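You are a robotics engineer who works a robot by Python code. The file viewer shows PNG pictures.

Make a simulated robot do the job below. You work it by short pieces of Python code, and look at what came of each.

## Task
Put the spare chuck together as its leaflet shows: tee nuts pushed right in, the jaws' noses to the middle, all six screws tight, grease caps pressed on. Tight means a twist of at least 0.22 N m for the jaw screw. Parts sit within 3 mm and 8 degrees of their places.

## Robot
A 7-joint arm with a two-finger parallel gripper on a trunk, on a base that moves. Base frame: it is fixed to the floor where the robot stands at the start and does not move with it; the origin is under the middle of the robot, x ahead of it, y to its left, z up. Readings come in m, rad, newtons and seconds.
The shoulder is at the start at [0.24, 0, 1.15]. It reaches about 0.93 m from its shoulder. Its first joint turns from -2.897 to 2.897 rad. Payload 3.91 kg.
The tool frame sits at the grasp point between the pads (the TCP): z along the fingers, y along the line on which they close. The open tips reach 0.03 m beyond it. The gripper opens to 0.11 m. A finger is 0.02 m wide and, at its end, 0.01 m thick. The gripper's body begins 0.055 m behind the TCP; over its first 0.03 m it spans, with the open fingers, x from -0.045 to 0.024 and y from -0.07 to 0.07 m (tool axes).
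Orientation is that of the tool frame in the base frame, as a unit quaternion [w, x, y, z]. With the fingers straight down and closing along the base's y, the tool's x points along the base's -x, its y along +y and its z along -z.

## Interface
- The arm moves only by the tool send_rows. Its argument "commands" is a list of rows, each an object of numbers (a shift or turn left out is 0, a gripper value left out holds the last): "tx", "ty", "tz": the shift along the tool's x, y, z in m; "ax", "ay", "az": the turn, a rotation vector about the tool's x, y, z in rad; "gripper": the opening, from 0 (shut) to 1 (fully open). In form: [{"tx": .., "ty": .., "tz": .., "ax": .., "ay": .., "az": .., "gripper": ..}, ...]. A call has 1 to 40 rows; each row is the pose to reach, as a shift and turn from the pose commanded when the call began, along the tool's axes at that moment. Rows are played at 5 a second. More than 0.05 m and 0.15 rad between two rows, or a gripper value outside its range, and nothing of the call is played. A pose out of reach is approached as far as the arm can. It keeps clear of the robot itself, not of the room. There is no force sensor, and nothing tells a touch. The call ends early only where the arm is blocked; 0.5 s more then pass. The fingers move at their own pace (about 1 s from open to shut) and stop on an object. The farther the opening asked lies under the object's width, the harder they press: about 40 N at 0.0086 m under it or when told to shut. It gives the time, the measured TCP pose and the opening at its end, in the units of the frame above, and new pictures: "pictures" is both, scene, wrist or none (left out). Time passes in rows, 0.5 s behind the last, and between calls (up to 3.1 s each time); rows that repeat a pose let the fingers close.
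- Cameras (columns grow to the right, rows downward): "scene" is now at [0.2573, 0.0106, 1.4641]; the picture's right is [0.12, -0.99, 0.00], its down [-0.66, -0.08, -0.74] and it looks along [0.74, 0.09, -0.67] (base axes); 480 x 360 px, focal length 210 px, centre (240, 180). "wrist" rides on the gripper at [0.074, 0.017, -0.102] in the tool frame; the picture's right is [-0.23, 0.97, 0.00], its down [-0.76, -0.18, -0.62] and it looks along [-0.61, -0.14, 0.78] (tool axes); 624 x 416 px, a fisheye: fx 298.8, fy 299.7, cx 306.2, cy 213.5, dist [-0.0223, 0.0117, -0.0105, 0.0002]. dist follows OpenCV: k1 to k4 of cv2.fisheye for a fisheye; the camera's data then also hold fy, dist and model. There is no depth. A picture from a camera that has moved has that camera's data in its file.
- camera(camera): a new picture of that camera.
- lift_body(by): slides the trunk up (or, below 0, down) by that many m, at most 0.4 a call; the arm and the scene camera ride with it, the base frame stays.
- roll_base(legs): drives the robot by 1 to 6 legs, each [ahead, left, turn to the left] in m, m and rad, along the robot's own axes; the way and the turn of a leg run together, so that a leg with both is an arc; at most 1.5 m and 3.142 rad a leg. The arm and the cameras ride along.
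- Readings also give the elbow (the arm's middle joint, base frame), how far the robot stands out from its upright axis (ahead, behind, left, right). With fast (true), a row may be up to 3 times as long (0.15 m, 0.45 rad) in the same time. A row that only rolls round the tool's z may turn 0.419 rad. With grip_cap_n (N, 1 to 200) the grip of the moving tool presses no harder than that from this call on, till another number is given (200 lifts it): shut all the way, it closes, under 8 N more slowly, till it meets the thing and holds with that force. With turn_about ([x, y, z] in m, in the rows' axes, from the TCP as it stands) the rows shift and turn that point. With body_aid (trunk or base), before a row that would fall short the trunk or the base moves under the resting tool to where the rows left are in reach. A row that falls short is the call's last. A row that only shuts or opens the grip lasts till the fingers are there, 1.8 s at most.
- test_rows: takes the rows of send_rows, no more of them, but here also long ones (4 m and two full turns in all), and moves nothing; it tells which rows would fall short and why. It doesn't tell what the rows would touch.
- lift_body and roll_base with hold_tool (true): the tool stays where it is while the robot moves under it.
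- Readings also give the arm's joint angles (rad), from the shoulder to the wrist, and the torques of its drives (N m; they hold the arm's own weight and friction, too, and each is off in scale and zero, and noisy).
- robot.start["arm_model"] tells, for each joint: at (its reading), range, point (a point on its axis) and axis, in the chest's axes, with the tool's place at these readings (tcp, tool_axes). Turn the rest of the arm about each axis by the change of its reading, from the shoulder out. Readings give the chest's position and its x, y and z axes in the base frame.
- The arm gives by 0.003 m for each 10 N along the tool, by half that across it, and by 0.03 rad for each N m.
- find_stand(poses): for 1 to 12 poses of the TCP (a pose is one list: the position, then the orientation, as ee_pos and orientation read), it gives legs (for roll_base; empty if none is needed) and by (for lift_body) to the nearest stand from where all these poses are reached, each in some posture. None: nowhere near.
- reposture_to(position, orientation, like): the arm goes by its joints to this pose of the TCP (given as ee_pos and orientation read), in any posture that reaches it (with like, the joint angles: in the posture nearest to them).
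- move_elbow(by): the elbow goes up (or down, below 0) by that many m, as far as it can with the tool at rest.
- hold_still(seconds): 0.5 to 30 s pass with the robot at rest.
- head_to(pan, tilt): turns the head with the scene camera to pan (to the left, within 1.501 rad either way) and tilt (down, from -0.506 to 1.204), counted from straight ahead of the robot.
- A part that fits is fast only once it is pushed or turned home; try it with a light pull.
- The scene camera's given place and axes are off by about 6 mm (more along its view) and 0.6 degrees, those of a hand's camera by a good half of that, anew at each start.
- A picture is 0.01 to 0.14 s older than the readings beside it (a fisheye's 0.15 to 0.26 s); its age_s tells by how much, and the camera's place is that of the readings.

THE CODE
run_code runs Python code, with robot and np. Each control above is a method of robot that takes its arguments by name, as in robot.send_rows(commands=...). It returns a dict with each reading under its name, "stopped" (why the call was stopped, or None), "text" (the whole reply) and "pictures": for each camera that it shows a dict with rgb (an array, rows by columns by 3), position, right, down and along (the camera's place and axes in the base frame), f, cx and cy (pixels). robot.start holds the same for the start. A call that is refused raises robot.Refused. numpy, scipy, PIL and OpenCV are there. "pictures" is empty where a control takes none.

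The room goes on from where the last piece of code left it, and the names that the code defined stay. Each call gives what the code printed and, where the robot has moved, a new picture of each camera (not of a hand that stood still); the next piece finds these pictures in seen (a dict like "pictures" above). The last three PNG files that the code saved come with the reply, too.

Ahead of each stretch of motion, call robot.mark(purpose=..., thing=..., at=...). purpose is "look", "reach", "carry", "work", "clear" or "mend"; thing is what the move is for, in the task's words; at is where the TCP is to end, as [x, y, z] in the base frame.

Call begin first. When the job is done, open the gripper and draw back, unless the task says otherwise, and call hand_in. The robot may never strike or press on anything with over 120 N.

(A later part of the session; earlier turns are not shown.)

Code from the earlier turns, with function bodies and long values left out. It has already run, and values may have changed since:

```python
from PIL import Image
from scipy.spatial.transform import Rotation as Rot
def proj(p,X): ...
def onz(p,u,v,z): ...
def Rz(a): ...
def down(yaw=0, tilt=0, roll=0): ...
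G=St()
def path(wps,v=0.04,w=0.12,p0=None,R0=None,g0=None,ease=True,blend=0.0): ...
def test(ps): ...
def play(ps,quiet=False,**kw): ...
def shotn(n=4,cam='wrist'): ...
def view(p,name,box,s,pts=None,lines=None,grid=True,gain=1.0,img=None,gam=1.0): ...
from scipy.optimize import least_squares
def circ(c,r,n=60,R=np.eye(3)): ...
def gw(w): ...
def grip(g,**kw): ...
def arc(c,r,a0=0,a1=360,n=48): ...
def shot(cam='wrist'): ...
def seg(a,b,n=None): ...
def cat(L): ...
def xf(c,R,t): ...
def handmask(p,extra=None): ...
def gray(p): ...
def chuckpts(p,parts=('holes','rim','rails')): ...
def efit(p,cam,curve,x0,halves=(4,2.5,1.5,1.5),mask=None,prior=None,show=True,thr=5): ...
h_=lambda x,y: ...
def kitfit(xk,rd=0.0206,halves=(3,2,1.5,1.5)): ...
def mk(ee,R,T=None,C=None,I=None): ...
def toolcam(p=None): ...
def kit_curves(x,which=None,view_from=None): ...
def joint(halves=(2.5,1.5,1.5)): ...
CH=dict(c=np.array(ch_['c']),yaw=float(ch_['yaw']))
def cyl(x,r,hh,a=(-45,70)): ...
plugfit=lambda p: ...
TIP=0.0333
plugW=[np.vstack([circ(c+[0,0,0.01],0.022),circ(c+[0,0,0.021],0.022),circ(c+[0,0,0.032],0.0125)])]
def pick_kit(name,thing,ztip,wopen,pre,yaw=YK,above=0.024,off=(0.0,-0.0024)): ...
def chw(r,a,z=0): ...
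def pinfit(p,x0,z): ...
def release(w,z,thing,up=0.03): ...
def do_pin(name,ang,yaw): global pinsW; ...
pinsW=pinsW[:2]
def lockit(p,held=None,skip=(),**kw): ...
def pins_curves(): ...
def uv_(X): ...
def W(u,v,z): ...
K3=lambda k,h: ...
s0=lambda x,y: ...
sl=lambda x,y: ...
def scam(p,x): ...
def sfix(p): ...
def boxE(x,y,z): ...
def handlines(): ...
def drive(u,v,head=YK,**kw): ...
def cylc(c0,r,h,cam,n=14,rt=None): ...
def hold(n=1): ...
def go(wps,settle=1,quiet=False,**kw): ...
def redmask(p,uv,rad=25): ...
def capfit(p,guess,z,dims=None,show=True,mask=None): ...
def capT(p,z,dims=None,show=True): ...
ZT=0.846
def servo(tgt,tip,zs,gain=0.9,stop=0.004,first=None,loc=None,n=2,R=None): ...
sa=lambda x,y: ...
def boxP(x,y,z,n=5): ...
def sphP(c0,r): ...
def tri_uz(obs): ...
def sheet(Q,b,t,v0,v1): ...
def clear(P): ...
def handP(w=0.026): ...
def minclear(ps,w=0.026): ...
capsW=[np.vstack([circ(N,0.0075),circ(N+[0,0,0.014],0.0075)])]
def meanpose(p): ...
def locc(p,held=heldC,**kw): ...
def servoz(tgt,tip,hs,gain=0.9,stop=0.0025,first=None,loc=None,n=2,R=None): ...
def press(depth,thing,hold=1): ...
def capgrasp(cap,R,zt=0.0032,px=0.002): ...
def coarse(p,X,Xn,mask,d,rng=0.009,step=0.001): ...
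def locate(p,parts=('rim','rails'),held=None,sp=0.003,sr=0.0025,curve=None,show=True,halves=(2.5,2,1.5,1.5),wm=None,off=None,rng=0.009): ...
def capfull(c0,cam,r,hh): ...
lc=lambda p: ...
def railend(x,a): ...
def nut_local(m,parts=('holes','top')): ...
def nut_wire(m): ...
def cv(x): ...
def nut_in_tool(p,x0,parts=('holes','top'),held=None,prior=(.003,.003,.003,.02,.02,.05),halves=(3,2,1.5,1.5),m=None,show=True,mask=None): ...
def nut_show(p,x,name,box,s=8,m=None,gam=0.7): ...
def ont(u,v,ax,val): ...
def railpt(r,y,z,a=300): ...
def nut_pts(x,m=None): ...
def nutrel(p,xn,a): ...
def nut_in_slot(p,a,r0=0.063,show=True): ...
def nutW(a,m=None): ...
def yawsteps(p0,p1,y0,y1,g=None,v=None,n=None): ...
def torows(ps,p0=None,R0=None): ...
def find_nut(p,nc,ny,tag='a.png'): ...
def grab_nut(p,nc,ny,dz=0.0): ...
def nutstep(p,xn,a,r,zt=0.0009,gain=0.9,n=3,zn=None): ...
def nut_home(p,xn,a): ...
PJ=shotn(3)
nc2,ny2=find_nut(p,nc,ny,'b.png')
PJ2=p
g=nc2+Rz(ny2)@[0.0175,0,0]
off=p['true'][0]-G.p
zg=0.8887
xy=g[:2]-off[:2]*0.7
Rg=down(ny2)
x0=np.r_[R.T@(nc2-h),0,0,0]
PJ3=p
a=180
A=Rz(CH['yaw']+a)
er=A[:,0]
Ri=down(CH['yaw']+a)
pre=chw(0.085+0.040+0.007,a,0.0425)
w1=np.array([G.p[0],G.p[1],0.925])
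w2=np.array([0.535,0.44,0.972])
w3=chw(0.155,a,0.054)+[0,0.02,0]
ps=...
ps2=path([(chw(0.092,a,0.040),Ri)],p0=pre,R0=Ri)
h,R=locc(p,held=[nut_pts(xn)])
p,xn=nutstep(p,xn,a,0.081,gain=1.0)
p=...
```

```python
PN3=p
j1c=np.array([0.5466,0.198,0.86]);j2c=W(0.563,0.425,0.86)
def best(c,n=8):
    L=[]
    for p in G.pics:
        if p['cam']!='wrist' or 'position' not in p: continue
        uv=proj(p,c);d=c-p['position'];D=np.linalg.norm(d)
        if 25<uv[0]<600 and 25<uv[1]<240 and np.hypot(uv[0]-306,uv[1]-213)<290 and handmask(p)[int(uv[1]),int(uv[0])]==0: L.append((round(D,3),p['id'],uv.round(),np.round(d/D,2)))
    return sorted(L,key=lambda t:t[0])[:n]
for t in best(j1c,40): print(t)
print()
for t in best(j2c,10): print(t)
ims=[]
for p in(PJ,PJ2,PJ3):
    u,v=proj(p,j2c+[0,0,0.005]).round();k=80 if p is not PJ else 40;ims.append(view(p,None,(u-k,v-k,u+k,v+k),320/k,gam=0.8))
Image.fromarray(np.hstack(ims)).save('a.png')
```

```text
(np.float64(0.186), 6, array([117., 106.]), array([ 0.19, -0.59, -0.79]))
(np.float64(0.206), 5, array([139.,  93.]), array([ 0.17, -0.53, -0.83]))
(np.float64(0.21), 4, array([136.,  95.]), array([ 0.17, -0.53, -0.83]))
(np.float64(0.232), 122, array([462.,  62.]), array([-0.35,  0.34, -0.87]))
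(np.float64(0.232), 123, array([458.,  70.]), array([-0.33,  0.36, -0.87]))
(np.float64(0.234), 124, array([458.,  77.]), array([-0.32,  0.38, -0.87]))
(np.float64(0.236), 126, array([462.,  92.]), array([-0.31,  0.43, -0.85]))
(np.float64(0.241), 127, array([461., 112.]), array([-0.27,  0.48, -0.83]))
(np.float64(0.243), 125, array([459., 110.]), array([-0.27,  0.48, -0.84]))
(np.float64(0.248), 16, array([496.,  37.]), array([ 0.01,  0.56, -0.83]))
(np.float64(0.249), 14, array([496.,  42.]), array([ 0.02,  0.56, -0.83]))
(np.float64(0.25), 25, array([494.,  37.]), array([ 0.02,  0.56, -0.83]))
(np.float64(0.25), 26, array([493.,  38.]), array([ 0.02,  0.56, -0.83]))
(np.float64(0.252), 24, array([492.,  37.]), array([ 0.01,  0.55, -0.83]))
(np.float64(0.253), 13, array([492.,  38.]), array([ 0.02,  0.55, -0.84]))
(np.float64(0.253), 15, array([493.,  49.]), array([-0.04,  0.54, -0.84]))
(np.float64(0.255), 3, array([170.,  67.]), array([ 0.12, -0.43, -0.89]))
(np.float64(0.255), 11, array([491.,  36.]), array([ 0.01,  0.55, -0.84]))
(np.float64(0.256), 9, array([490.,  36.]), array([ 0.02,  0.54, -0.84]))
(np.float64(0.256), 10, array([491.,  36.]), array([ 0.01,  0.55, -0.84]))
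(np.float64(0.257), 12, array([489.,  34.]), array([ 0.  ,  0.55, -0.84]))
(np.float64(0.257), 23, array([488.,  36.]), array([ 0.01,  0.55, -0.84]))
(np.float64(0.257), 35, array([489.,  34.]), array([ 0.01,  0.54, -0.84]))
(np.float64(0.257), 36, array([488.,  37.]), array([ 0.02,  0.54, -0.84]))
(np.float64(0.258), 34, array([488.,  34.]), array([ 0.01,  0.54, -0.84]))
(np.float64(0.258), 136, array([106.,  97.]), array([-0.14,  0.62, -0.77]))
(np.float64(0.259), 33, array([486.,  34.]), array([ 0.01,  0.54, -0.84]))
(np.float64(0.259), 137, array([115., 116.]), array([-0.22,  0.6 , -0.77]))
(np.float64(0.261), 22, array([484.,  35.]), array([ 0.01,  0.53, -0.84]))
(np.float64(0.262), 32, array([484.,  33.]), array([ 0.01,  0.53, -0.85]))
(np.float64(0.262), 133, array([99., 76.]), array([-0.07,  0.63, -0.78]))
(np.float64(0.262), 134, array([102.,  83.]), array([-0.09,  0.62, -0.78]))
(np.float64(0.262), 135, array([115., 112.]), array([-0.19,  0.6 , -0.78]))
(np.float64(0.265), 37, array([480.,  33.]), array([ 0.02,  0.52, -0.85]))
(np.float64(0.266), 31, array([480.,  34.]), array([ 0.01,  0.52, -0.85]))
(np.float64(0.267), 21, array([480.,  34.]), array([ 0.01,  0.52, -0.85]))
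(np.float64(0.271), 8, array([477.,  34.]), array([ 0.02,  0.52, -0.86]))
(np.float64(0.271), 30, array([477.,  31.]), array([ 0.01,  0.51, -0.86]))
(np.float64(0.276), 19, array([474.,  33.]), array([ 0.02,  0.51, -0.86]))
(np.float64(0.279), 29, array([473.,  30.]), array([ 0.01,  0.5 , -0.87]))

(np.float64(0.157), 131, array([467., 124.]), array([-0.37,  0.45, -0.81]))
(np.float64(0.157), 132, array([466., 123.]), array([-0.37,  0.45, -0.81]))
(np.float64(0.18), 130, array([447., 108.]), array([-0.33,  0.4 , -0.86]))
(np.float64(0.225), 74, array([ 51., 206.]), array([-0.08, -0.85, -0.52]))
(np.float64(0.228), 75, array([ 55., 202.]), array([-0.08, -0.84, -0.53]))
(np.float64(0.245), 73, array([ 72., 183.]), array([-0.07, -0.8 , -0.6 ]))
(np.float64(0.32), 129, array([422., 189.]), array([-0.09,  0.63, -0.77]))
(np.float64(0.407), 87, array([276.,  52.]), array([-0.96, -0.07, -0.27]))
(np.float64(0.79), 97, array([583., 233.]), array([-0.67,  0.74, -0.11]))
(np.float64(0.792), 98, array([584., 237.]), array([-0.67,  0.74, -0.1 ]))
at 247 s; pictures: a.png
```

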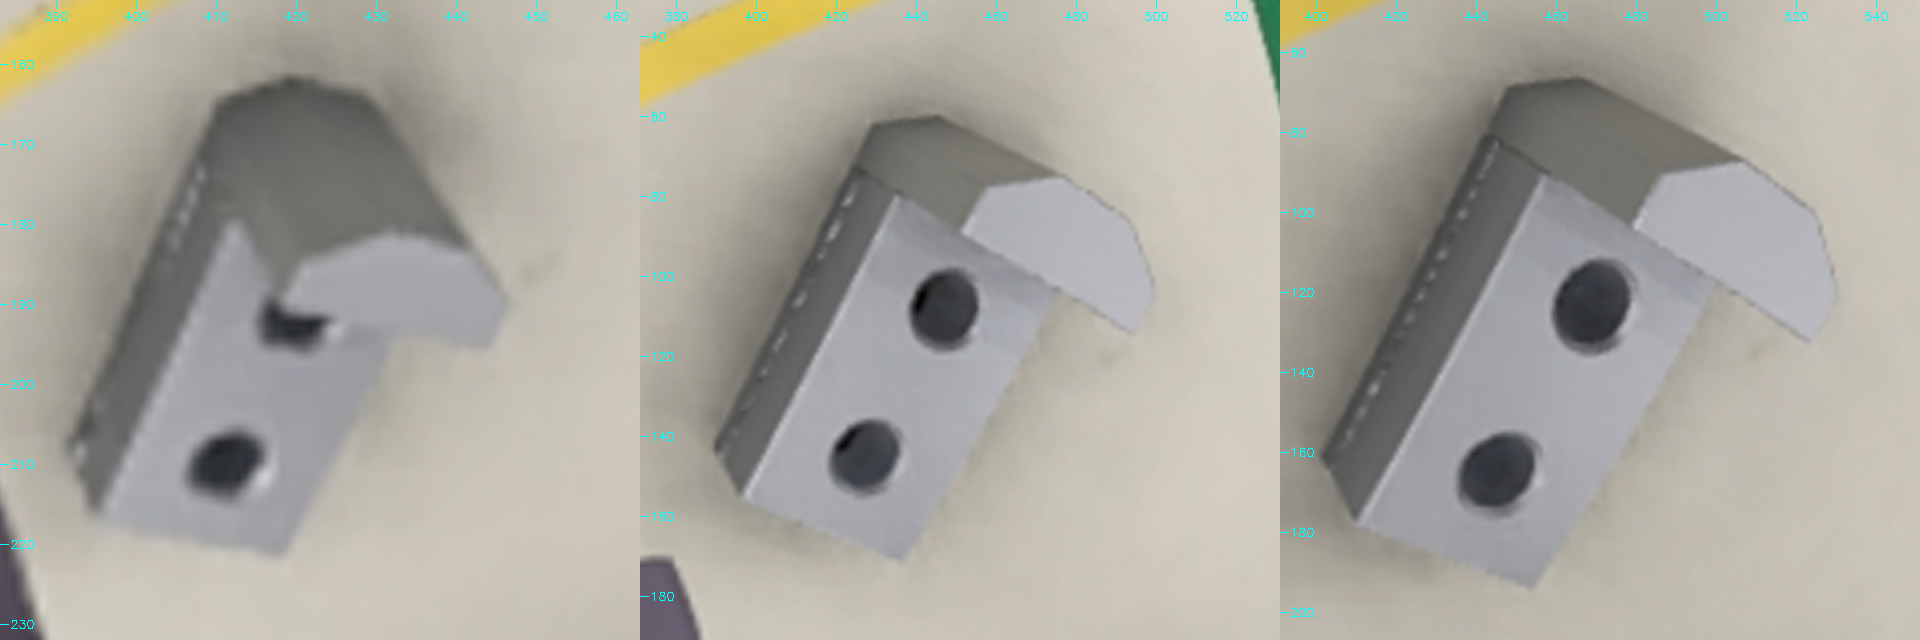

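```python
ims=[]
for i,c in((6,j1c),(123,j1c),(127,j1c),(137,j1c),(74,j2c),(73,j2c)):
    p=G.pics[i];u,v=proj(p,c+[0,0,0.005]).round();k=60;ims.append(view(p,None,(u-k,v-k,u+k,v+k),300/k,gam=0.8))
Image.fromarray(np.vstack([np.hstack(ims[:3]),np.hstack(ims[3:])])).save('a.png')
# leaflet views
lc=W(0.95,0.10,0.93)
for t in best(lc,12): print(t)
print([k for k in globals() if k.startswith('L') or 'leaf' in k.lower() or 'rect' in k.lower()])
```

```text
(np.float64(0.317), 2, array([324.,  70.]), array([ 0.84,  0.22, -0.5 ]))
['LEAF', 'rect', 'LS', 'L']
at 247 s; pictures: a.png
```

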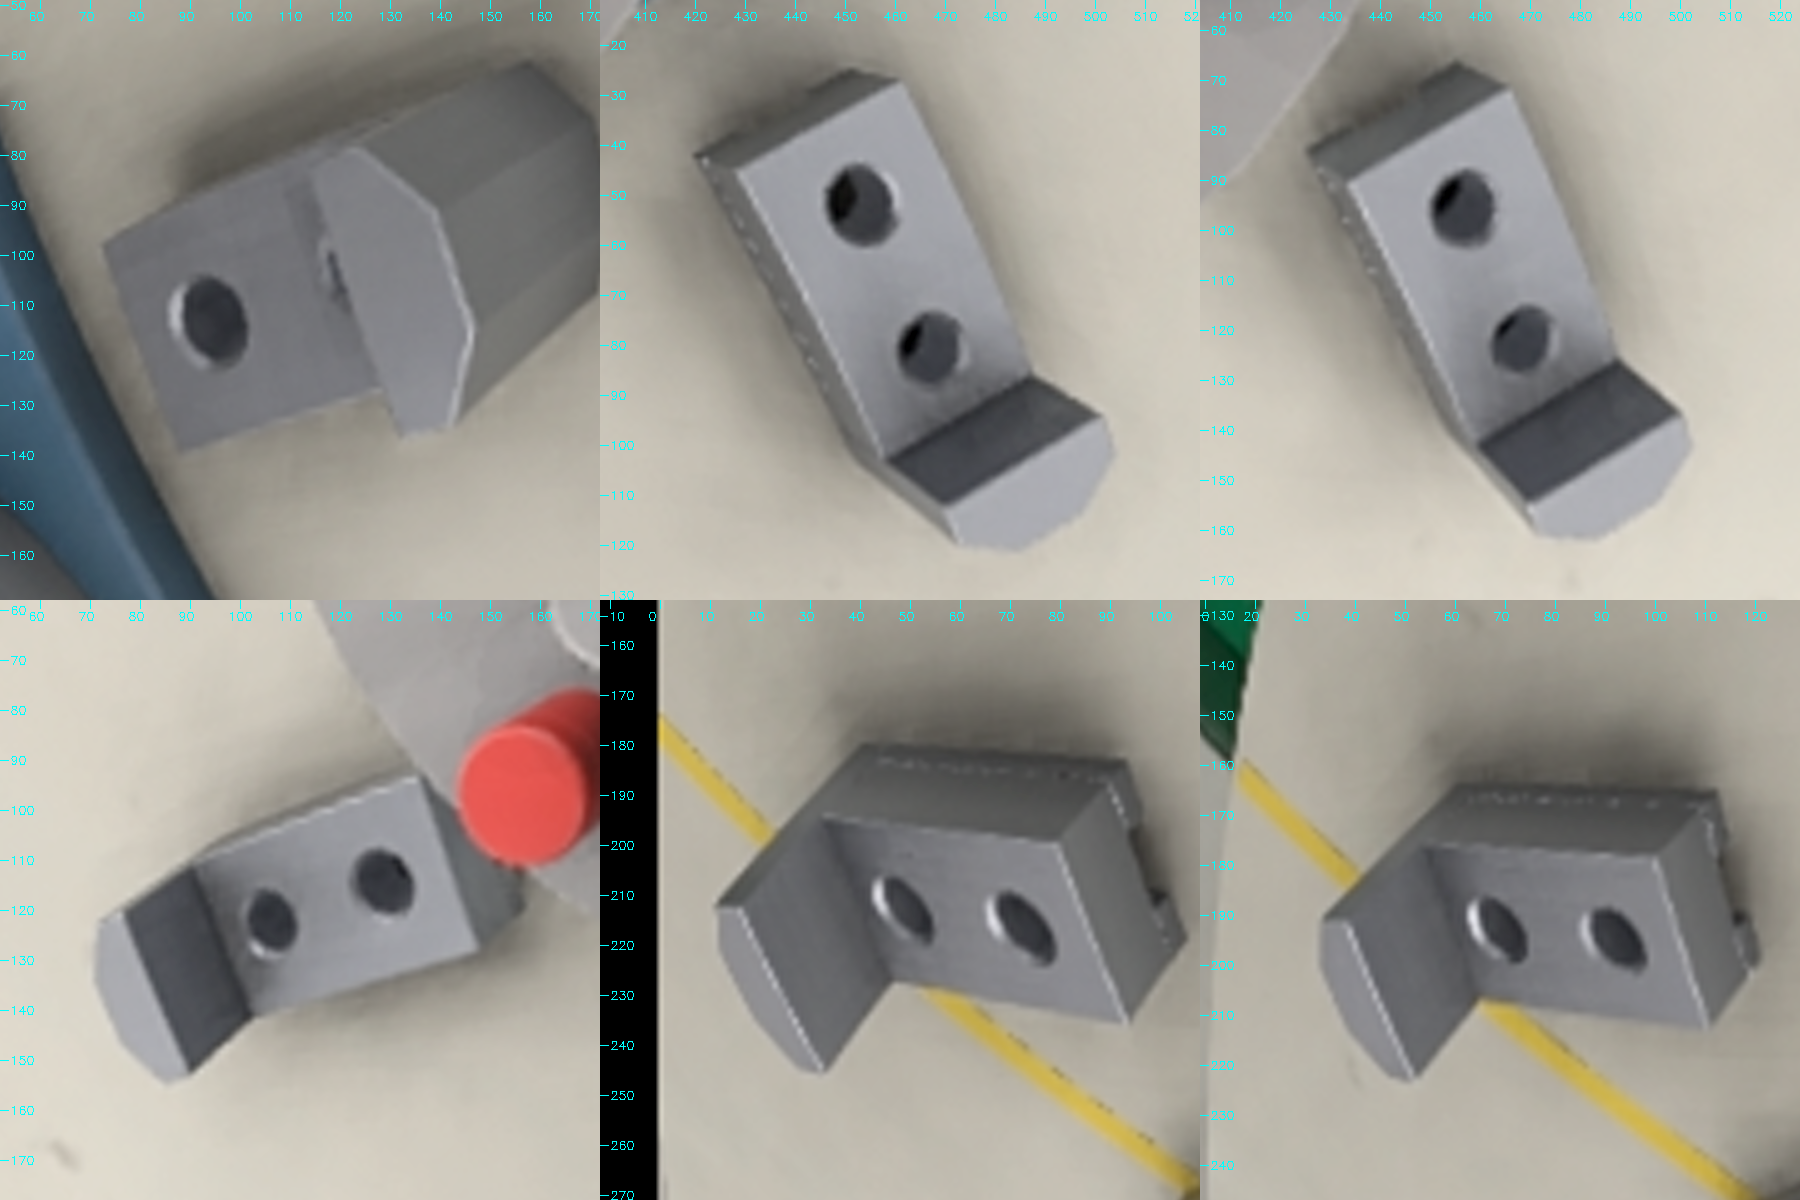

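```python
p2,p3=G.pics[130],G.pics[132]
# hand-picked corners in pictures 130 and 132
P130=dict(h_in=(446.8,108.3),h_out=(427.3,145),tailL=(396.5,154.5),tailR=(437,171),tailLb=(388.5,142.5),noseBL=(451.3,88.8),noseBR=(494,114),shL=(458.3,77.5),tipL=(476.5,75.3),tipR=(493.5,86),shR=(500,104),bodyL=(435,80),shLb=(429.3,62.3),tipLb=(445.5,59.8))
def jawpts(m):
    s,xt,xb,xs,xn_,w,wt,hb,hn=[m[k] for k in('s','xt','xb','xs','xn','w','wt','hb','hn')]
    return dict(h_in=(s,0,hb),h_out=(-s,0,hb),tailL=(xt,w,hb),tailR=(xt,-w,hb),tailLb=(xt,w,0),noseBL=(xb,w,hn),noseBR=(xb,-w,hn),shL=(xs,w,hn),tipL=(xn_,wt,hn),tipR=(xn_,-wt,hn),shR=(xs,-w,hn),bodyL=(xb,w,hb),shLb=(xs,w,0),tipLb=(xn_,wt,0))
JM=dict(s=0.0127,xt=-0.023,xb=0.024,xs=0.031,xn=0.037,w=0.015,wt=0.006,hb=0.018,hn=0.043,rh=0.0048)
jk=['xt','xb','xs','xn','w','wt','hb','hn']
hi,ho=onz(p2,*P130['h_in'],ZT+0.018),onz(p2,*P130['h_out'],ZT+0.018);print(hi,ho,np.linalg.norm(hi-ho))
def f(x):
    m=dict(JM,**dict(zip(jk,x[3:])));J=jawpts(m);R=Rz(x[2]*1e3)
    return np.concatenate([proj(p2,R@np.array(J[k])+[x[0],x[1],ZT])-P130[k] for k in P130])
s_=least_squares(f,[*((hi+ho)/2)[:2],np.degrees(np.arctan2(*(hi-ho)[1::-1]))/1e3]+[JM[k] for k in jk],x_scale=1e-3);print(np.round(s_.x*1e3,2),np.round(s_.fun,1))
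JM.update(dict(zip(jk,s_.x[3:])));J2=s_.x[:3].copy()
def jaw_wire(m):
    s,xt,xb,xs,xn_,w,wt,hb,hn=[m[k] for k in('s','xt','xb','xs','xn','w','wt','hb','hn')]
    no=lambda z:np.array([[xb,w,z],[xs,w,z],[xn_,wt,z],[xn_,-wt,z],[xs,-w,z],[xb,-w,z],[xb,w,z]]);bo=lambda z:np.array([[xb,w,z],[xt,w,z],[xt,-w,z],[xb,-w,z],[xb,w,z]])
    return [no(0),no(hn),bo(0),bo(hb)]+[np.array([no(0)[i],no(hn)[i]]) for i in range(6)]+[np.array([bo(0)[i],bo(hb)[i]]) for i in(1,2)]+[circ(np.array([s,0,hb]),m['rh']),circ(np.array([-s,0,hb]),m['rh'])]
ims=[]
for i in(130,132,74,73):
    p=G.pics[i];u,v=proj(p,j2c+[0,0,0.005]).round();k=80;ims.append(view(p,None,(u-k,v-k,u+k,v+k),320/k,gam=0.8,lines=[proj(p,w@Rz(J2[2]*1e3).T+[J2[0],J2[1],ZT]) for w in jaw_wire(JM)]))
Image.fromarray(np.vstack([np.hstack(ims[:2]),np.hstack(ims[2:])])).save('a.png')
```

```text
[0.477  0.5194 0.864 ] [0.4927 0.539  0.864 ] 0.02513118374853389
[ 484.42  529.77 -129.16  -25.74   24.82   31.7    37.84   15.08    6.02   17.14   37.87] [ 0.5  0.1  0.1  0.1 -0.1  0.4 -0.6 -0.2  1.  -0.1  0.1  0.6 -0.1  0.8 -0.8 -0.2  0.2 -0.2 -0.1  0.3 -0.2 -0.   0.3 -1.3 -0.3 -0.5  0.1 -0. ]
at 247 s; pictures: a.png
```

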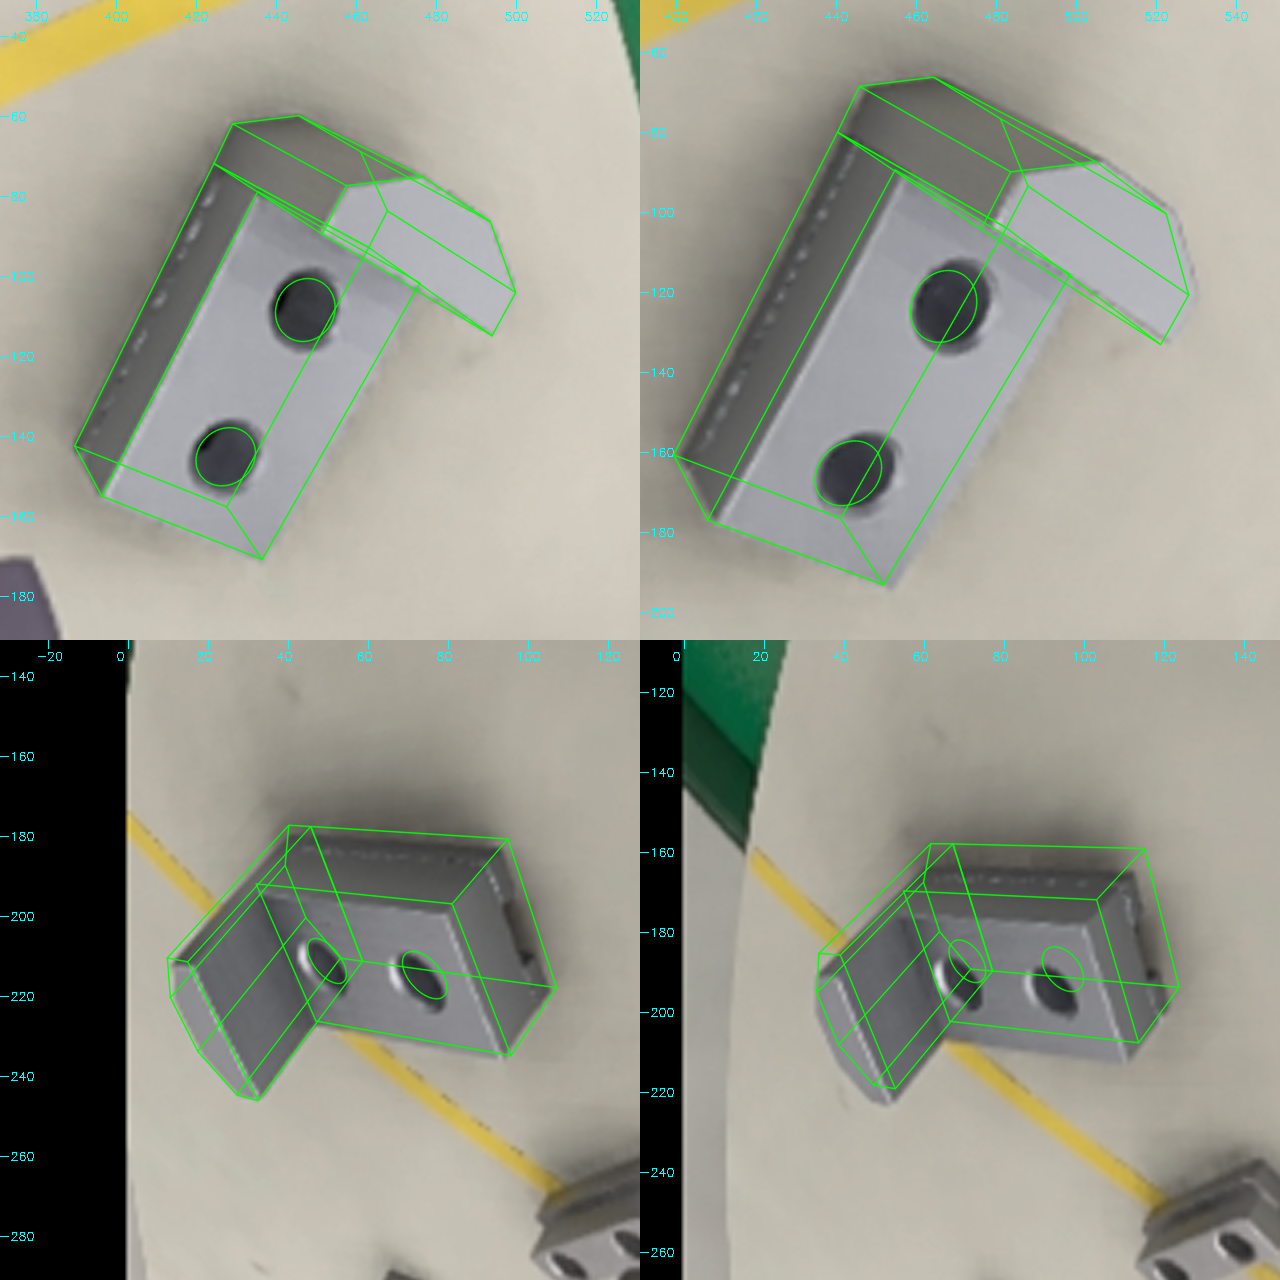

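```python
JM.update(rh=0.0055)
def jaw_local(m,parts=('holes','top','nose')):
    s,xt,xb,xs,xn_,w,wt,hb,hn=[m[k] for k in('s','xt','xb','xs','xn','w','wt','hb','hn')];o=[]
    if 'holes' in parts: o+=[arc([s,0,hb],m['rh'],0,345,20),arc([-s,0,hb],m['rh'],0,345,20)]
    if 'hole_out' in parts: o+=[arc([-s,0,hb],m['rh'],0,345,20)]
    if 'top' in parts: o+=[seg([xt,w,hb],[xb,w,hb],16),seg([xt,-w,hb],[xb,-w,hb],16),seg([xt,-w,hb],[xt,w,hb],14)]
    if 'nose' in parts:
        no=np.array([[xb,w,hn],[xs,w,hn],[xn_,wt,hn],[xn_,-wt,hn],[xs,-w,hn],[xb,-w,hn],[xb,w,hn]])
        o+=[seg(no[i],no[i+1],n) for i,n in enumerate((3,5,6,5,3,14))]
    return cat(o)
def find_jaw(p,jc,jy,tag=None,parts=('holes','top','nose'),rng=0.008,sz=0.001,z=ZT,k=90):
    C=jaw_local(JM,parts);mask=handmask(p)
    X,Xn=xf(C,Rz(jy),np.r_[jc[:2],z]);d=coarse(p,X,Xn,mask,p['dv'],rng=rng)
    c0=onz(p,*proj(p,np.r_[jc[:2],z]-d+[0,0,JM['hb']]),z+JM['hb'])
    cv=lambda x:xf(C,Rz(x[3]*1e3),x[:3])
    x=efit(p,p,cv,[c0[0],c0[1],z,jy/1e3],halves=(5,3,2,1.5,1.5),mask=mask,prior=[.005,.005,sz,.01])
    u,v=proj(p,x[:3]+[0,0,0.015]).round()
    if tag: view(p,tag,(u-k,v-k,u+k,v+k),450/k,gam=0.7,lines=[proj(p,w@Rz(x[3]*1e3).T+x[:3]) for w in jaw_wire(JM)])
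    return x[:3],x[3]*1e3
p=G.pics[123];hi,ho=onz(p,466.5,80.5,ZT+0.0171),onz(p,452,51.5,ZT+0.0171);jy=np.degrees(np.arctan2(*(hi-ho)[1::-1]));print(hi,ho,jy)
for i in(122,123,127,136): jc1,jy1=find_jaw(G.pics[i],(hi+ho)/2,jy,'a.png' if i==127 else None,rng=0.003,k=60)
jc1,jy1=find_jaw(G.pics[127],(hi+ho)/2,jy,rng=0.003)
S=sfix(shot('scene'));view(S,'sc.png',(380,200,480,280),10);
print([(t[0],t[1],t[2]) for t in best(W(0.538,-0.644,0.86),10)])
```

```text
[0.5443 0.2073 0.8631] [0.547  0.1823 0.8631] 96.19782926144467
efit n 120 / 122 med px 0.2 x [544.48 195.67 843.3   94.96]
efit n 118 / 122 med px 0.19 x [544.4  195.81 843.87  95.03]
efit n 119 / 122 med px 0.19 x [544.58 195.74 844.03  95.14]
efit n 120 / 122 med px 0.2 x [544.47 196.45 843.15  95.17]
efit n 119 / 122 med px 0.19 x [544.58 195.74 844.03  95.14]
[(np.float64(0.442), 99, array([313., 225.])), (np.float64(0.445), 100, array([321., 237.]))]
at 247 s; pictures: a.png, sc.png
```

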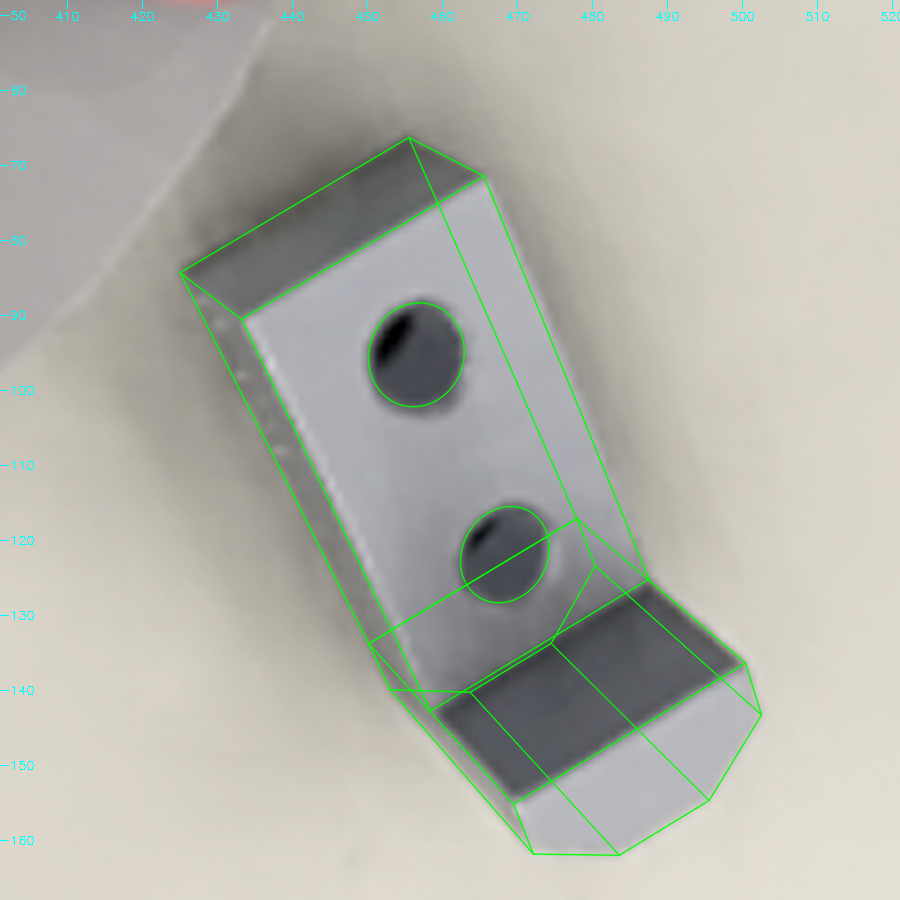

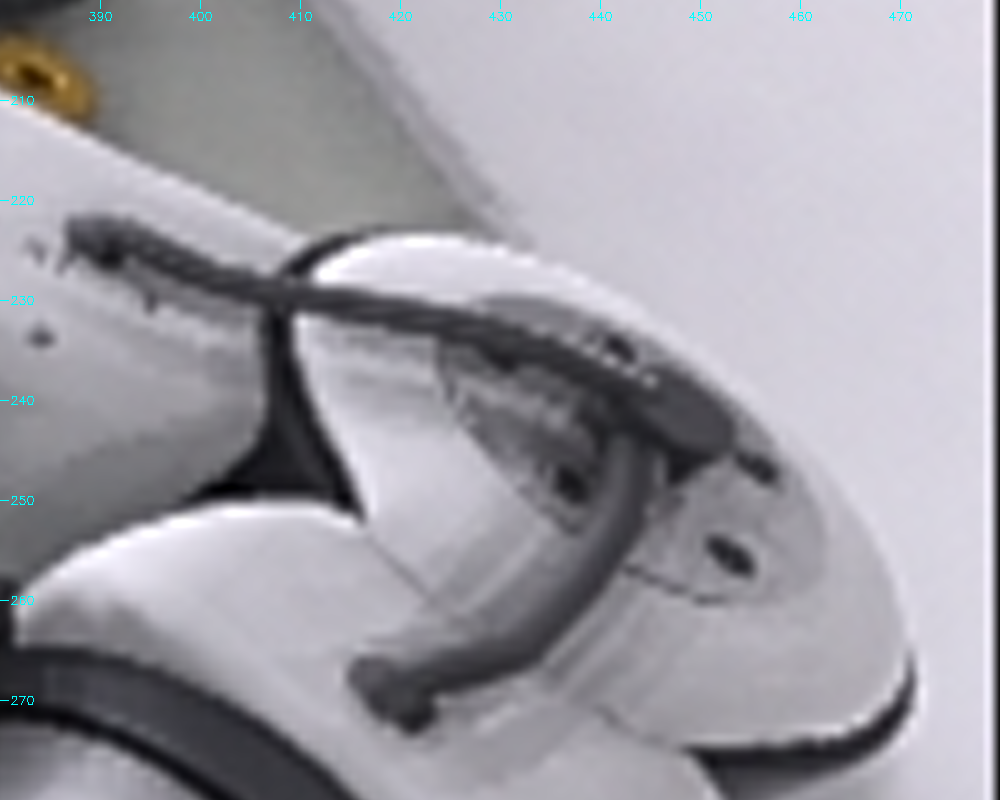

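```python
JX=0.009
jc,jy=np.array([0.5445,0.1958,ZT]),95.1;g=jc+Rz(jy)@[JX,0,0];zg=ZT+0.0045+TIP
w1=chw(0.106,180,0.045);w2=chw(0.115,176,0.072)
ps=path([(w1,None,None,0.012),(w2,down(184),gw(0.01),0.025),((0.53,0.17,0.985),down(jy+20),gw(0.048)),((*g[:2],zg+0.06),down(jy+2),gw(0.048),0.025),((*g[:2],zg+0.04),down(jy),gw(0.048),0.015)],w=0.14,blend=0.7)
test(ps);print(len(ps))
robot.mark(purpose='clear',thing='tee nut',at=w2.tolist())
play(ps[:3],quiet=True) if False else None
robot.mark(purpose='reach',thing='jaw',at=[g[0],g[1],zg])
play(ps+[ps[-1]])
p=shotn(3);meanpose(p);jc2,jy2=find_jaw(p,jc,jy,'a.png')
```

```text
every row is in reach
16
t 250.5 hand [0.5431 0.2056 0.9221] hand-cmd mm [-0.6  0.8 -1.7] read-cmd [-0.2  1.4  0.2] rot deg [-0.06 -0.3   0.07] w 0.0479 stop None
  q [0.611, 1.529, -1.606, 2.129, 1.511, -1.564, 0.051] tq [0.68, 16.51, 10.14, 0.13, -0.28, 0.04, 0.07] chest z 1.1502
efit n 113 / 122 med px 0.2 x [544.69 197.52 842.8   94.92]
at 251 s; pictures: scene, wrist, a.png
```

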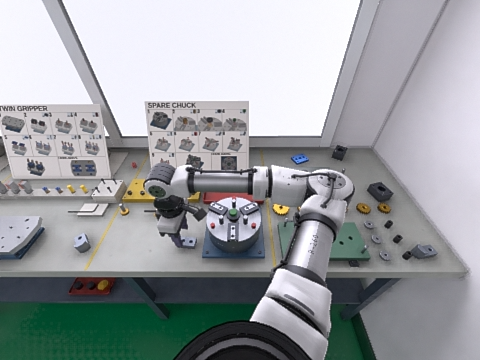

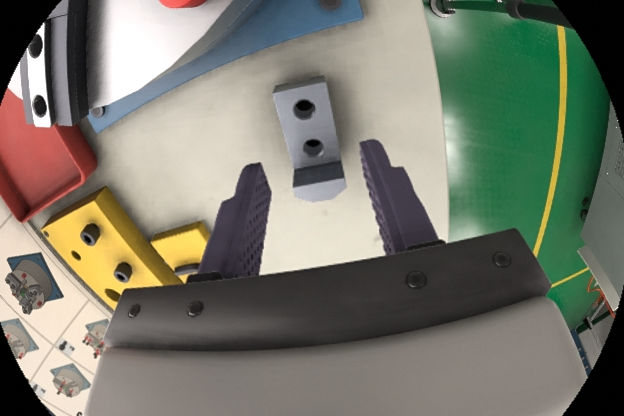

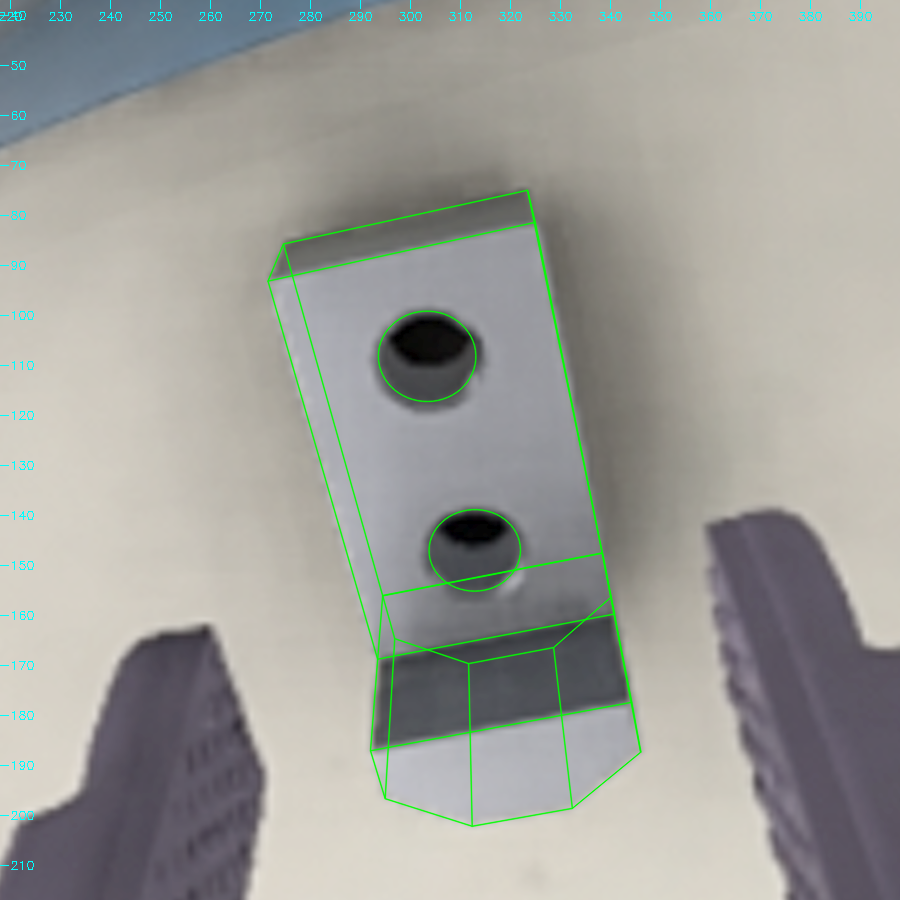

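```python
PJA=p
def grab_jaw(p,jc,jy,side=1):
    g=jc+Rz(jy)@[JX,0,0];off=p['true'][0]-G.p;zg=ZT+0.0045+TIP;xy=g[:2]-off[:2]*0.7;Rg=down(jy if side>0 else jy+180)
    go([((*xy,zg+0.015),Rg,gw(0.046)),((*xy,zg),Rg,gw(0.042),0.01)],v=0.014,quiet=True,settle=0)
    grip(0.0);p=shotn(4);meanpose(p);return p
p=grab_jaw(p,jc2,jy2);PJB=p
def jaw_in_tool(p,x0,parts=('holes','top','nose'),prior=(.003,.003,.003,.02,.02,.05),halves=(3,2,1.5,1.5),side=1,show=True):
    T=toolcam();C=jaw_local(JM,parts);F=np.diag([-1.,1,-1]) if side>0 else np.diag([1.,-1,-1])
    cv=lambda x:xf(C,Rot.from_rotvec(x[3:]).as_matrix()@F,x[:3])
    return efit(p,T,cv,x0,halves=halves,mask=handmask(p),prior=prior,show=show)
def jawR(x,side=1): return Rot.from_rotvec(x[3:]).as_matrix()@(np.diag([-1.,1,-1]) if side>0 else np.diag([1.,-1,-1]))
def jaw_show(p,x,name,box=(240,70,380,250),s=6,side=1):
    return view(p,name,box,s,lines=[proj(toolcam(),w@jawR(x,side).T+x[:3]) for w in jaw_wire(JM)],gam=0.7)
h,R=p['true'];print('table by readings',(h[2]-ZT)*1e3)
xj=jaw_in_tool(p,np.r_[JX,0,h[2]-ZT+0.001,0,0,0],halves=(5,3,2,1.5,1.5),prior=(.003,.003,.003,.003,.003,.05));jaw_show(p,xj,'a.png');view(p,'b.png',(240,70,380,250),6,gam=0.7);
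```

```text
t 253.3 hand [0.5426 0.2058 0.8823] hand-cmd mm [-1.5 -0.4 -1.5] read-cmd [-2.3  0.4  0.6] rot deg [-0.25  0.21 -0.32] w 0.0301 stop None
  q [0.609, 1.473, -1.684, 2.11, 1.431, -1.527, 0.051] tq [0.46, 16.14, 10.17, 0.62, -0.14, -0.11, 0.04] chest z 1.1502
table by readings 37.36849907807471
efit n 77 / 122 med px 0.23 x [ 9.38 -0.33 37.44 -0.12 -0.27  0.86]
at 253 s; pictures: scene, wrist, a.png, b.png
```

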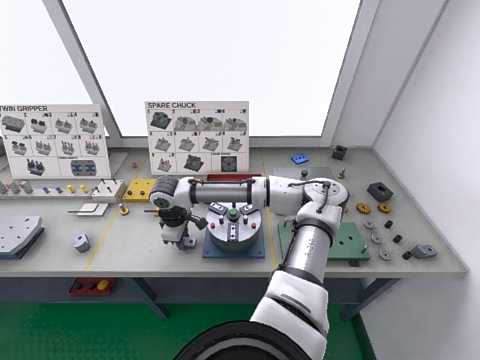

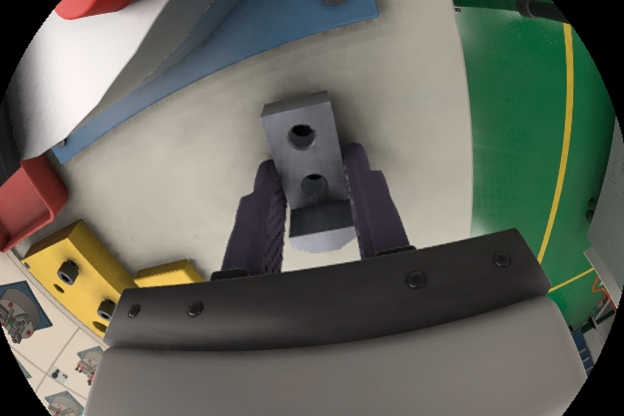

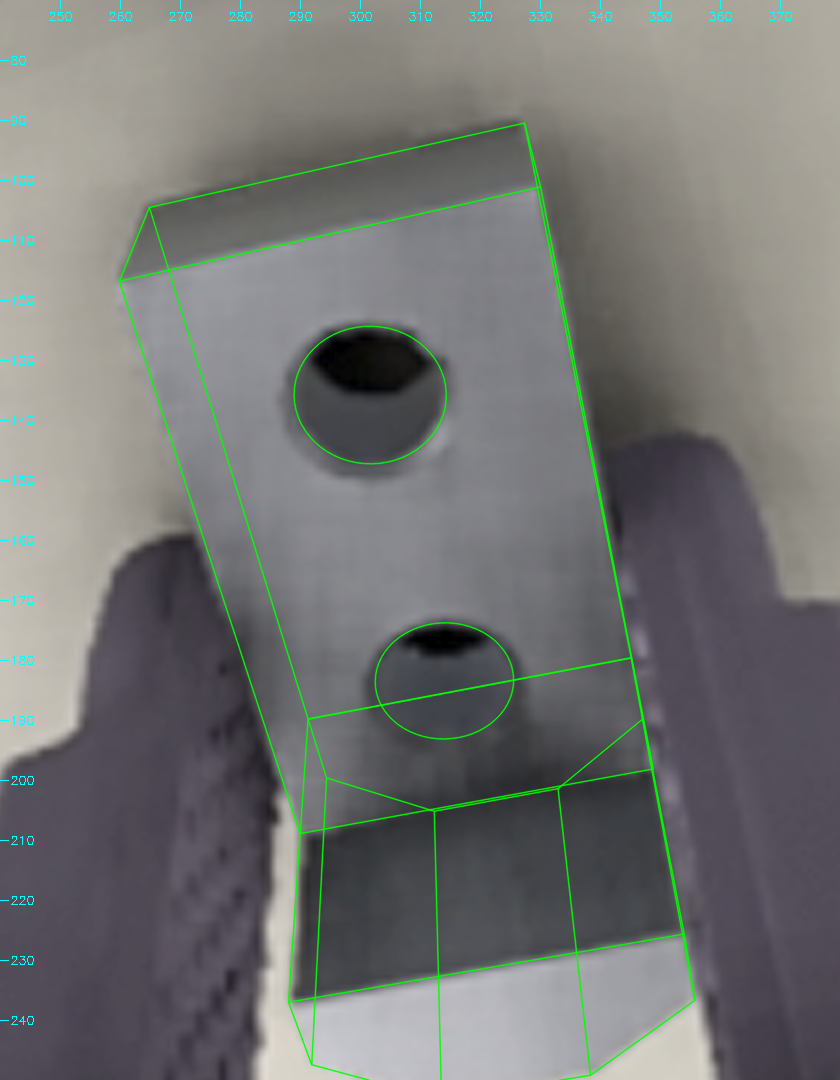

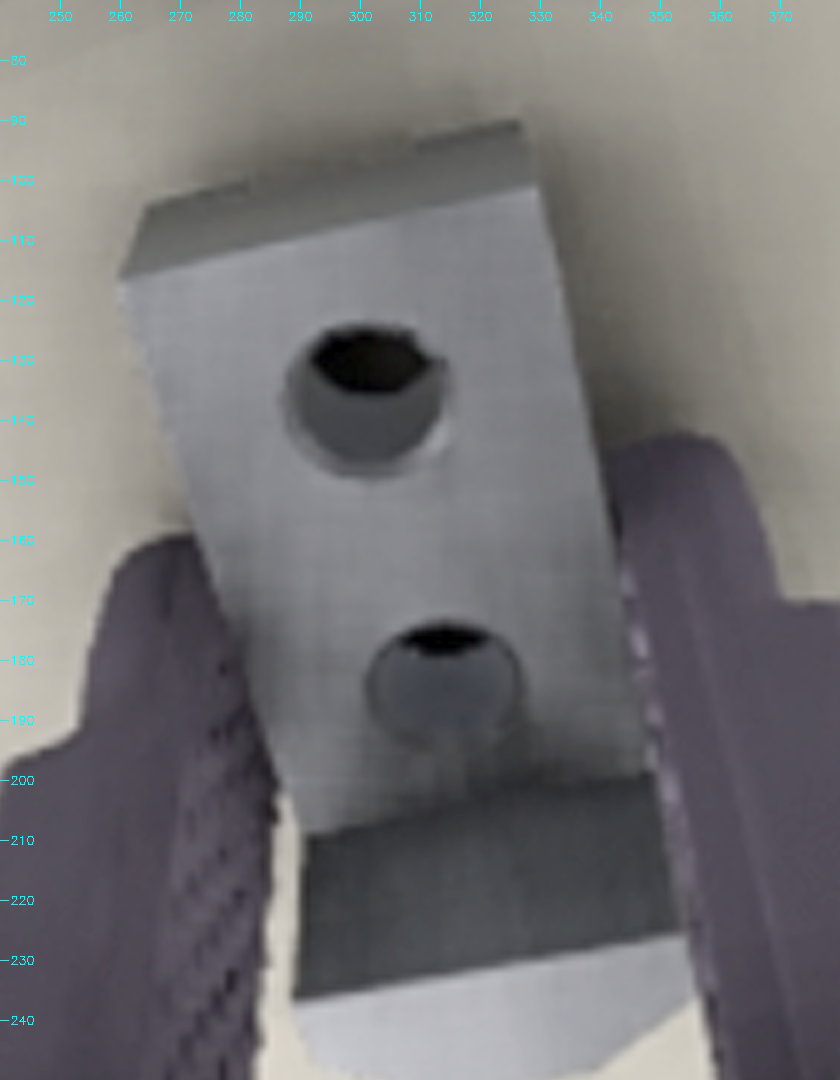

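```python
def holefit(p,cam,R,t,name=None):
    az=np.degrees(np.arctan2(*(R.T@(cam['position']-t))[1::-1]))
    out=[]
    for s0 in(0.0127,-0.0127):
        cv=lambda x:xf(arc([x[0],x[1],JM['hb']],x[2],0,350,36),R,t)
        x=efit(p,cam,cv,[s0+0.0002,0,0.0061],halves=(1.6,1.3,1.2),prior=[.002,.002,.001],thr=2,show=False);out.append(x)
    print(np.round(np.array(out)*1e3,2).tolist());return out
o=holefit(PJB,toolcam(),jawR(xj),xj[:3])
holefit(PJA,PJA,Rz(jy2),jc2)
for i in(123,127):
    c_,y_=find_jaw(G.pics[i],jc,jy,rng=0.003);holefit(G.pics[i],G.pics[i],Rz(y_),c_)
for i in(130,132):
    c_,y_=find_jaw(G.pics[i],np.r_[J2[:2],ZT],J2[2]*1e3,rng=0.003);holefit(G.pics[i],G.pics[i],Rz(y_),c_)
view(PJB,'a.png',(275,115,340,205),12,gam=0.7,lines=[proj(toolcam(),circ(np.array([x[0],x[1],JM['hb']]),x[2])@jawR(xj).T+xj[:3]) for x in o]);
```

```text
[[13.53, -0.11, 6.39], [-12.06, -0.23, 6.34]]
[[13.69, -0.04, 6.27], [-11.65, 0.01, 5.95]]
efit n 118 / 122 med px 0.2 x [544.41 195.81 843.88  95.04]
[[12.57, -0.04, 5.56], [-11.66, -0.15, 5.65]]
efit n 119 / 122 med px 0.19 x [544.57 195.74 844.03  95.14]
[[12.68, -0.04, 5.43], [-11.69, -0.25, 5.46]]
efit n 106 / 122 med px 0.25 x [ 485.18  528.9   848.1  -128.97]
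[[12.93, -0.62, 6.14], [-12.42, -0.61, 6.25]]
efit n 108 / 122 med px 0.27 x [ 484.1   529.15  848.22 -129.04]
[[13.1, -0.56, 6.34], [-12.23, -0.64, 6.29]]
at 253 s; pictures: a.png
```

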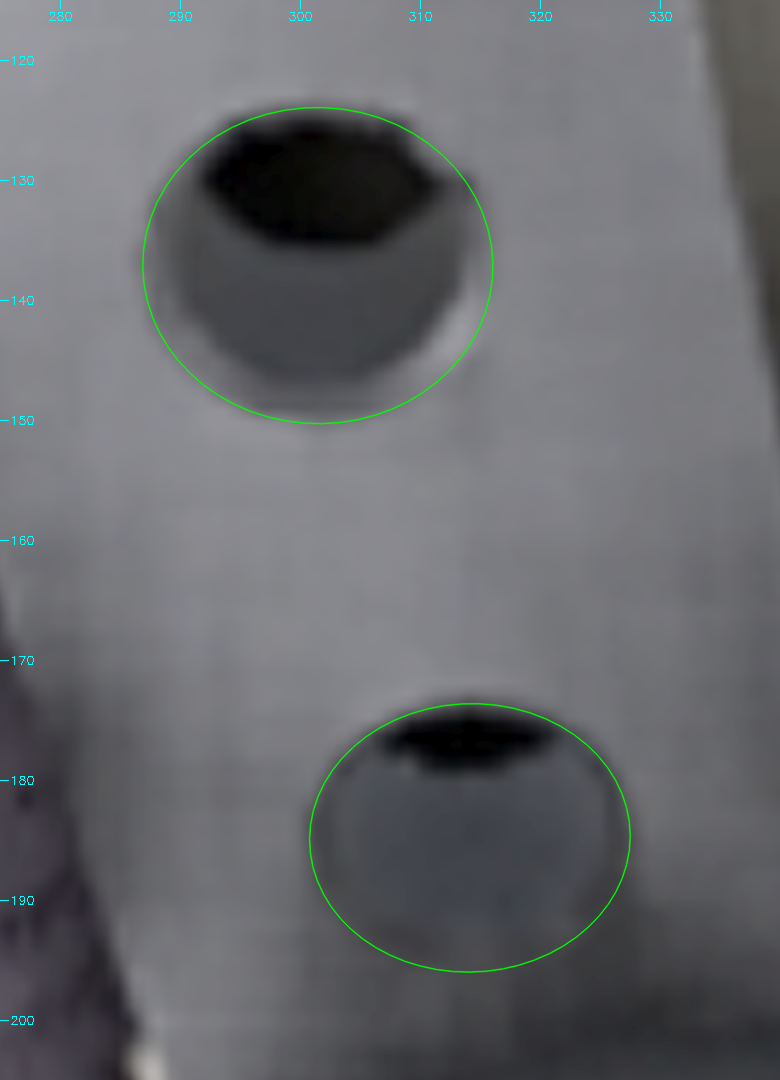

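```python
for k in('xt','xb','xs','xn'): JM[k]-=0.0006
JM['rh']=0.00525
def jaw_local(m,parts=('holes','top','nose')):
    s,xt,xb,xs,xn_,w,wt,hb,hn=[m[k] for k in('s','xt','xb','xs','xn','w','wt','hb','hn')];o=[]
    if 'holes' in parts: o+=[arc([s,0,hb-.0012],m['rh'],0,345,20),arc([-s,0,hb-.0012],m['rh'],0,345,20)]
    if 'top' in parts: o+=[seg([xt,w,hb],[xb,w,hb],16),seg([xt,-w,hb],[xb,-w,hb],16),seg([xt,-w,hb],[xt,w,hb],14)]
    if 'nose' in parts:
        no=np.array([[xb,w,hn],[xs,w,hn],[xn_,wt,hn],[xn_,-wt,hn],[xs,-w,hn],[xb,-w,hn],[xb,w,hn]])
        o+=[seg(no[i],no[i+1],n) for i,n in enumerate((3,5,6,5,3,14))]
    return cat(o)
xj[0]-=0.0006;xj=jaw_in_tool(PJB,xj,prior=(.003,.003,.003,.003,.003,.05))
RN=0.0631;a=300;A=Rz(CH['yaw']+a);Ri=down(CH['yaw']+a-180)
tcp=chw(RN-xj[0],a,0.01215+xj[2]);print(tcp)
hov=tcp+[0,0,0.013]
ps=path([((G.p[0],G.p[1],0.93),None,None,0.02),((0.548,0.185,1.012),down(jy2+6),None,0.035),(tcp+[-0.008,0.008,0.042],Ri,None,0.035),(hov,Ri,None,0.012)],blend=0.7)
test(ps);print([(round(np.linalg.norm(q[0][:2]-CH['c'][:2]),3),round(q[0][2]-xj[2]-CH['c'][2],3)) for q in ps])
robot.mark(purpose='carry',thing='jaw',at=tcp.tolist())
play(ps+[ps[-1]])
def jaw_pts(x,side=1):
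    w=jaw_wire(JM);return [np.vstack(w[:2])@jawR(x,side).T+x[:3],np.vstack(w[2:4])@jawR(x,side).T+x[:3]]
def jawrel(p,x,a,side=1):
    h,R=p['true'];A=Rz(CH['yaw']+a);Rj=A.T@R@jawR(x,side);c=A.T@(h+R@x[:3]-CH['c'])-[RN,0,0.01215]
    print('jaw centre off (r,y,z) mm',np.round(c*1e3,2),'yaw',round(np.degrees(np.arctan2(-Rj[1,0],-Rj[0,0])),2),'pitch',round(np.degrees(Rj[2,0]),2),'roll',round(np.degrees(Rj[2,1]),2));return c,np.degrees(np.arctan2(-Rj[1,0],-Rj[0,0]))
JW=[]
def locj(p,held,**kw): return locate(p,parts=('rim','rails'),held=held,wm=plugW+pinsW+capsW+JW,**kw)
p=shotn(4);xj=jaw_in_tool(p,xj,prior=(.003,.003,.001,.01,.01,.05));locj(p,jaw_pts(xj));jawrel(p,xj,a)
view(p,'a.png',(100,0,520,280),3,pts=chuckpts(p,('rim','rails')),gam=0.7);
```

```text
efit n 77 / 122 med px 0.22 x [ 8.78 -0.4  37.39 -0.03 -0.37  0.29]
[0.6535 0.0172 0.9722]
every row is in reach
[(np.float64(0.165), np.float64(-0.066)), (np.float64(0.165), np.float64(-0.047)), (np.float64(0.163), np.float64(-0.024)), (np.float64(0.156), np.float64(0.007)), (np.float64(0.146), np.float64(0.038)), (np.float64(0.122), np.float64(0.052)), (np.float64(0.089), np.float64(0.053)), (np.float64(0.055), np.float64(0.053)), (np.float64(0.021), np.float64(0.053)), (np.float64(0.015), np.float64(0.054)), (np.float64(0.04), np.float64(0.051)), (np.float64(0.048), np.float64(0.041)), (np.float64(0.052), np.float64(0.031)), (np.float64(0.054), np.float64(0.025))]
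t 256.4 hand [0.652  0.0187 0.9862] hand-cmd mm [-1.5  1.5  1. ] read-cmd [-3.   2.7  0.9] rot deg [ 0.15  0.05 -0.42] w 0.0301 stop None
  q [1.056, 1.48, -1.445, 2.018, 1.546, -1.723, -1.126] tq [1.25, 17.25, 11.18, 0.27, -0.29, 0.01, 0.01] chest z 1.1664
efit n 82 / 122 med px 0.22 x [  8.46  -0.51  37.53   4.06 -23.07  -3.16]
locate: good 51 of 56 med px 0.2 true-cmd mm [-0.38 -0.65  3.08] true-read [ 1.1 -2.1  2.1] [ 0.01 -0.01 -0.  ] hand [0.6531 0.0166 0.9883]
jaw centre off (r,y,z) mm [-0.16 -0.21 15.91] yaw -0.23 pitch 1.47 roll -0.3
at 256 s; pictures: scene, wrist, a.png
```

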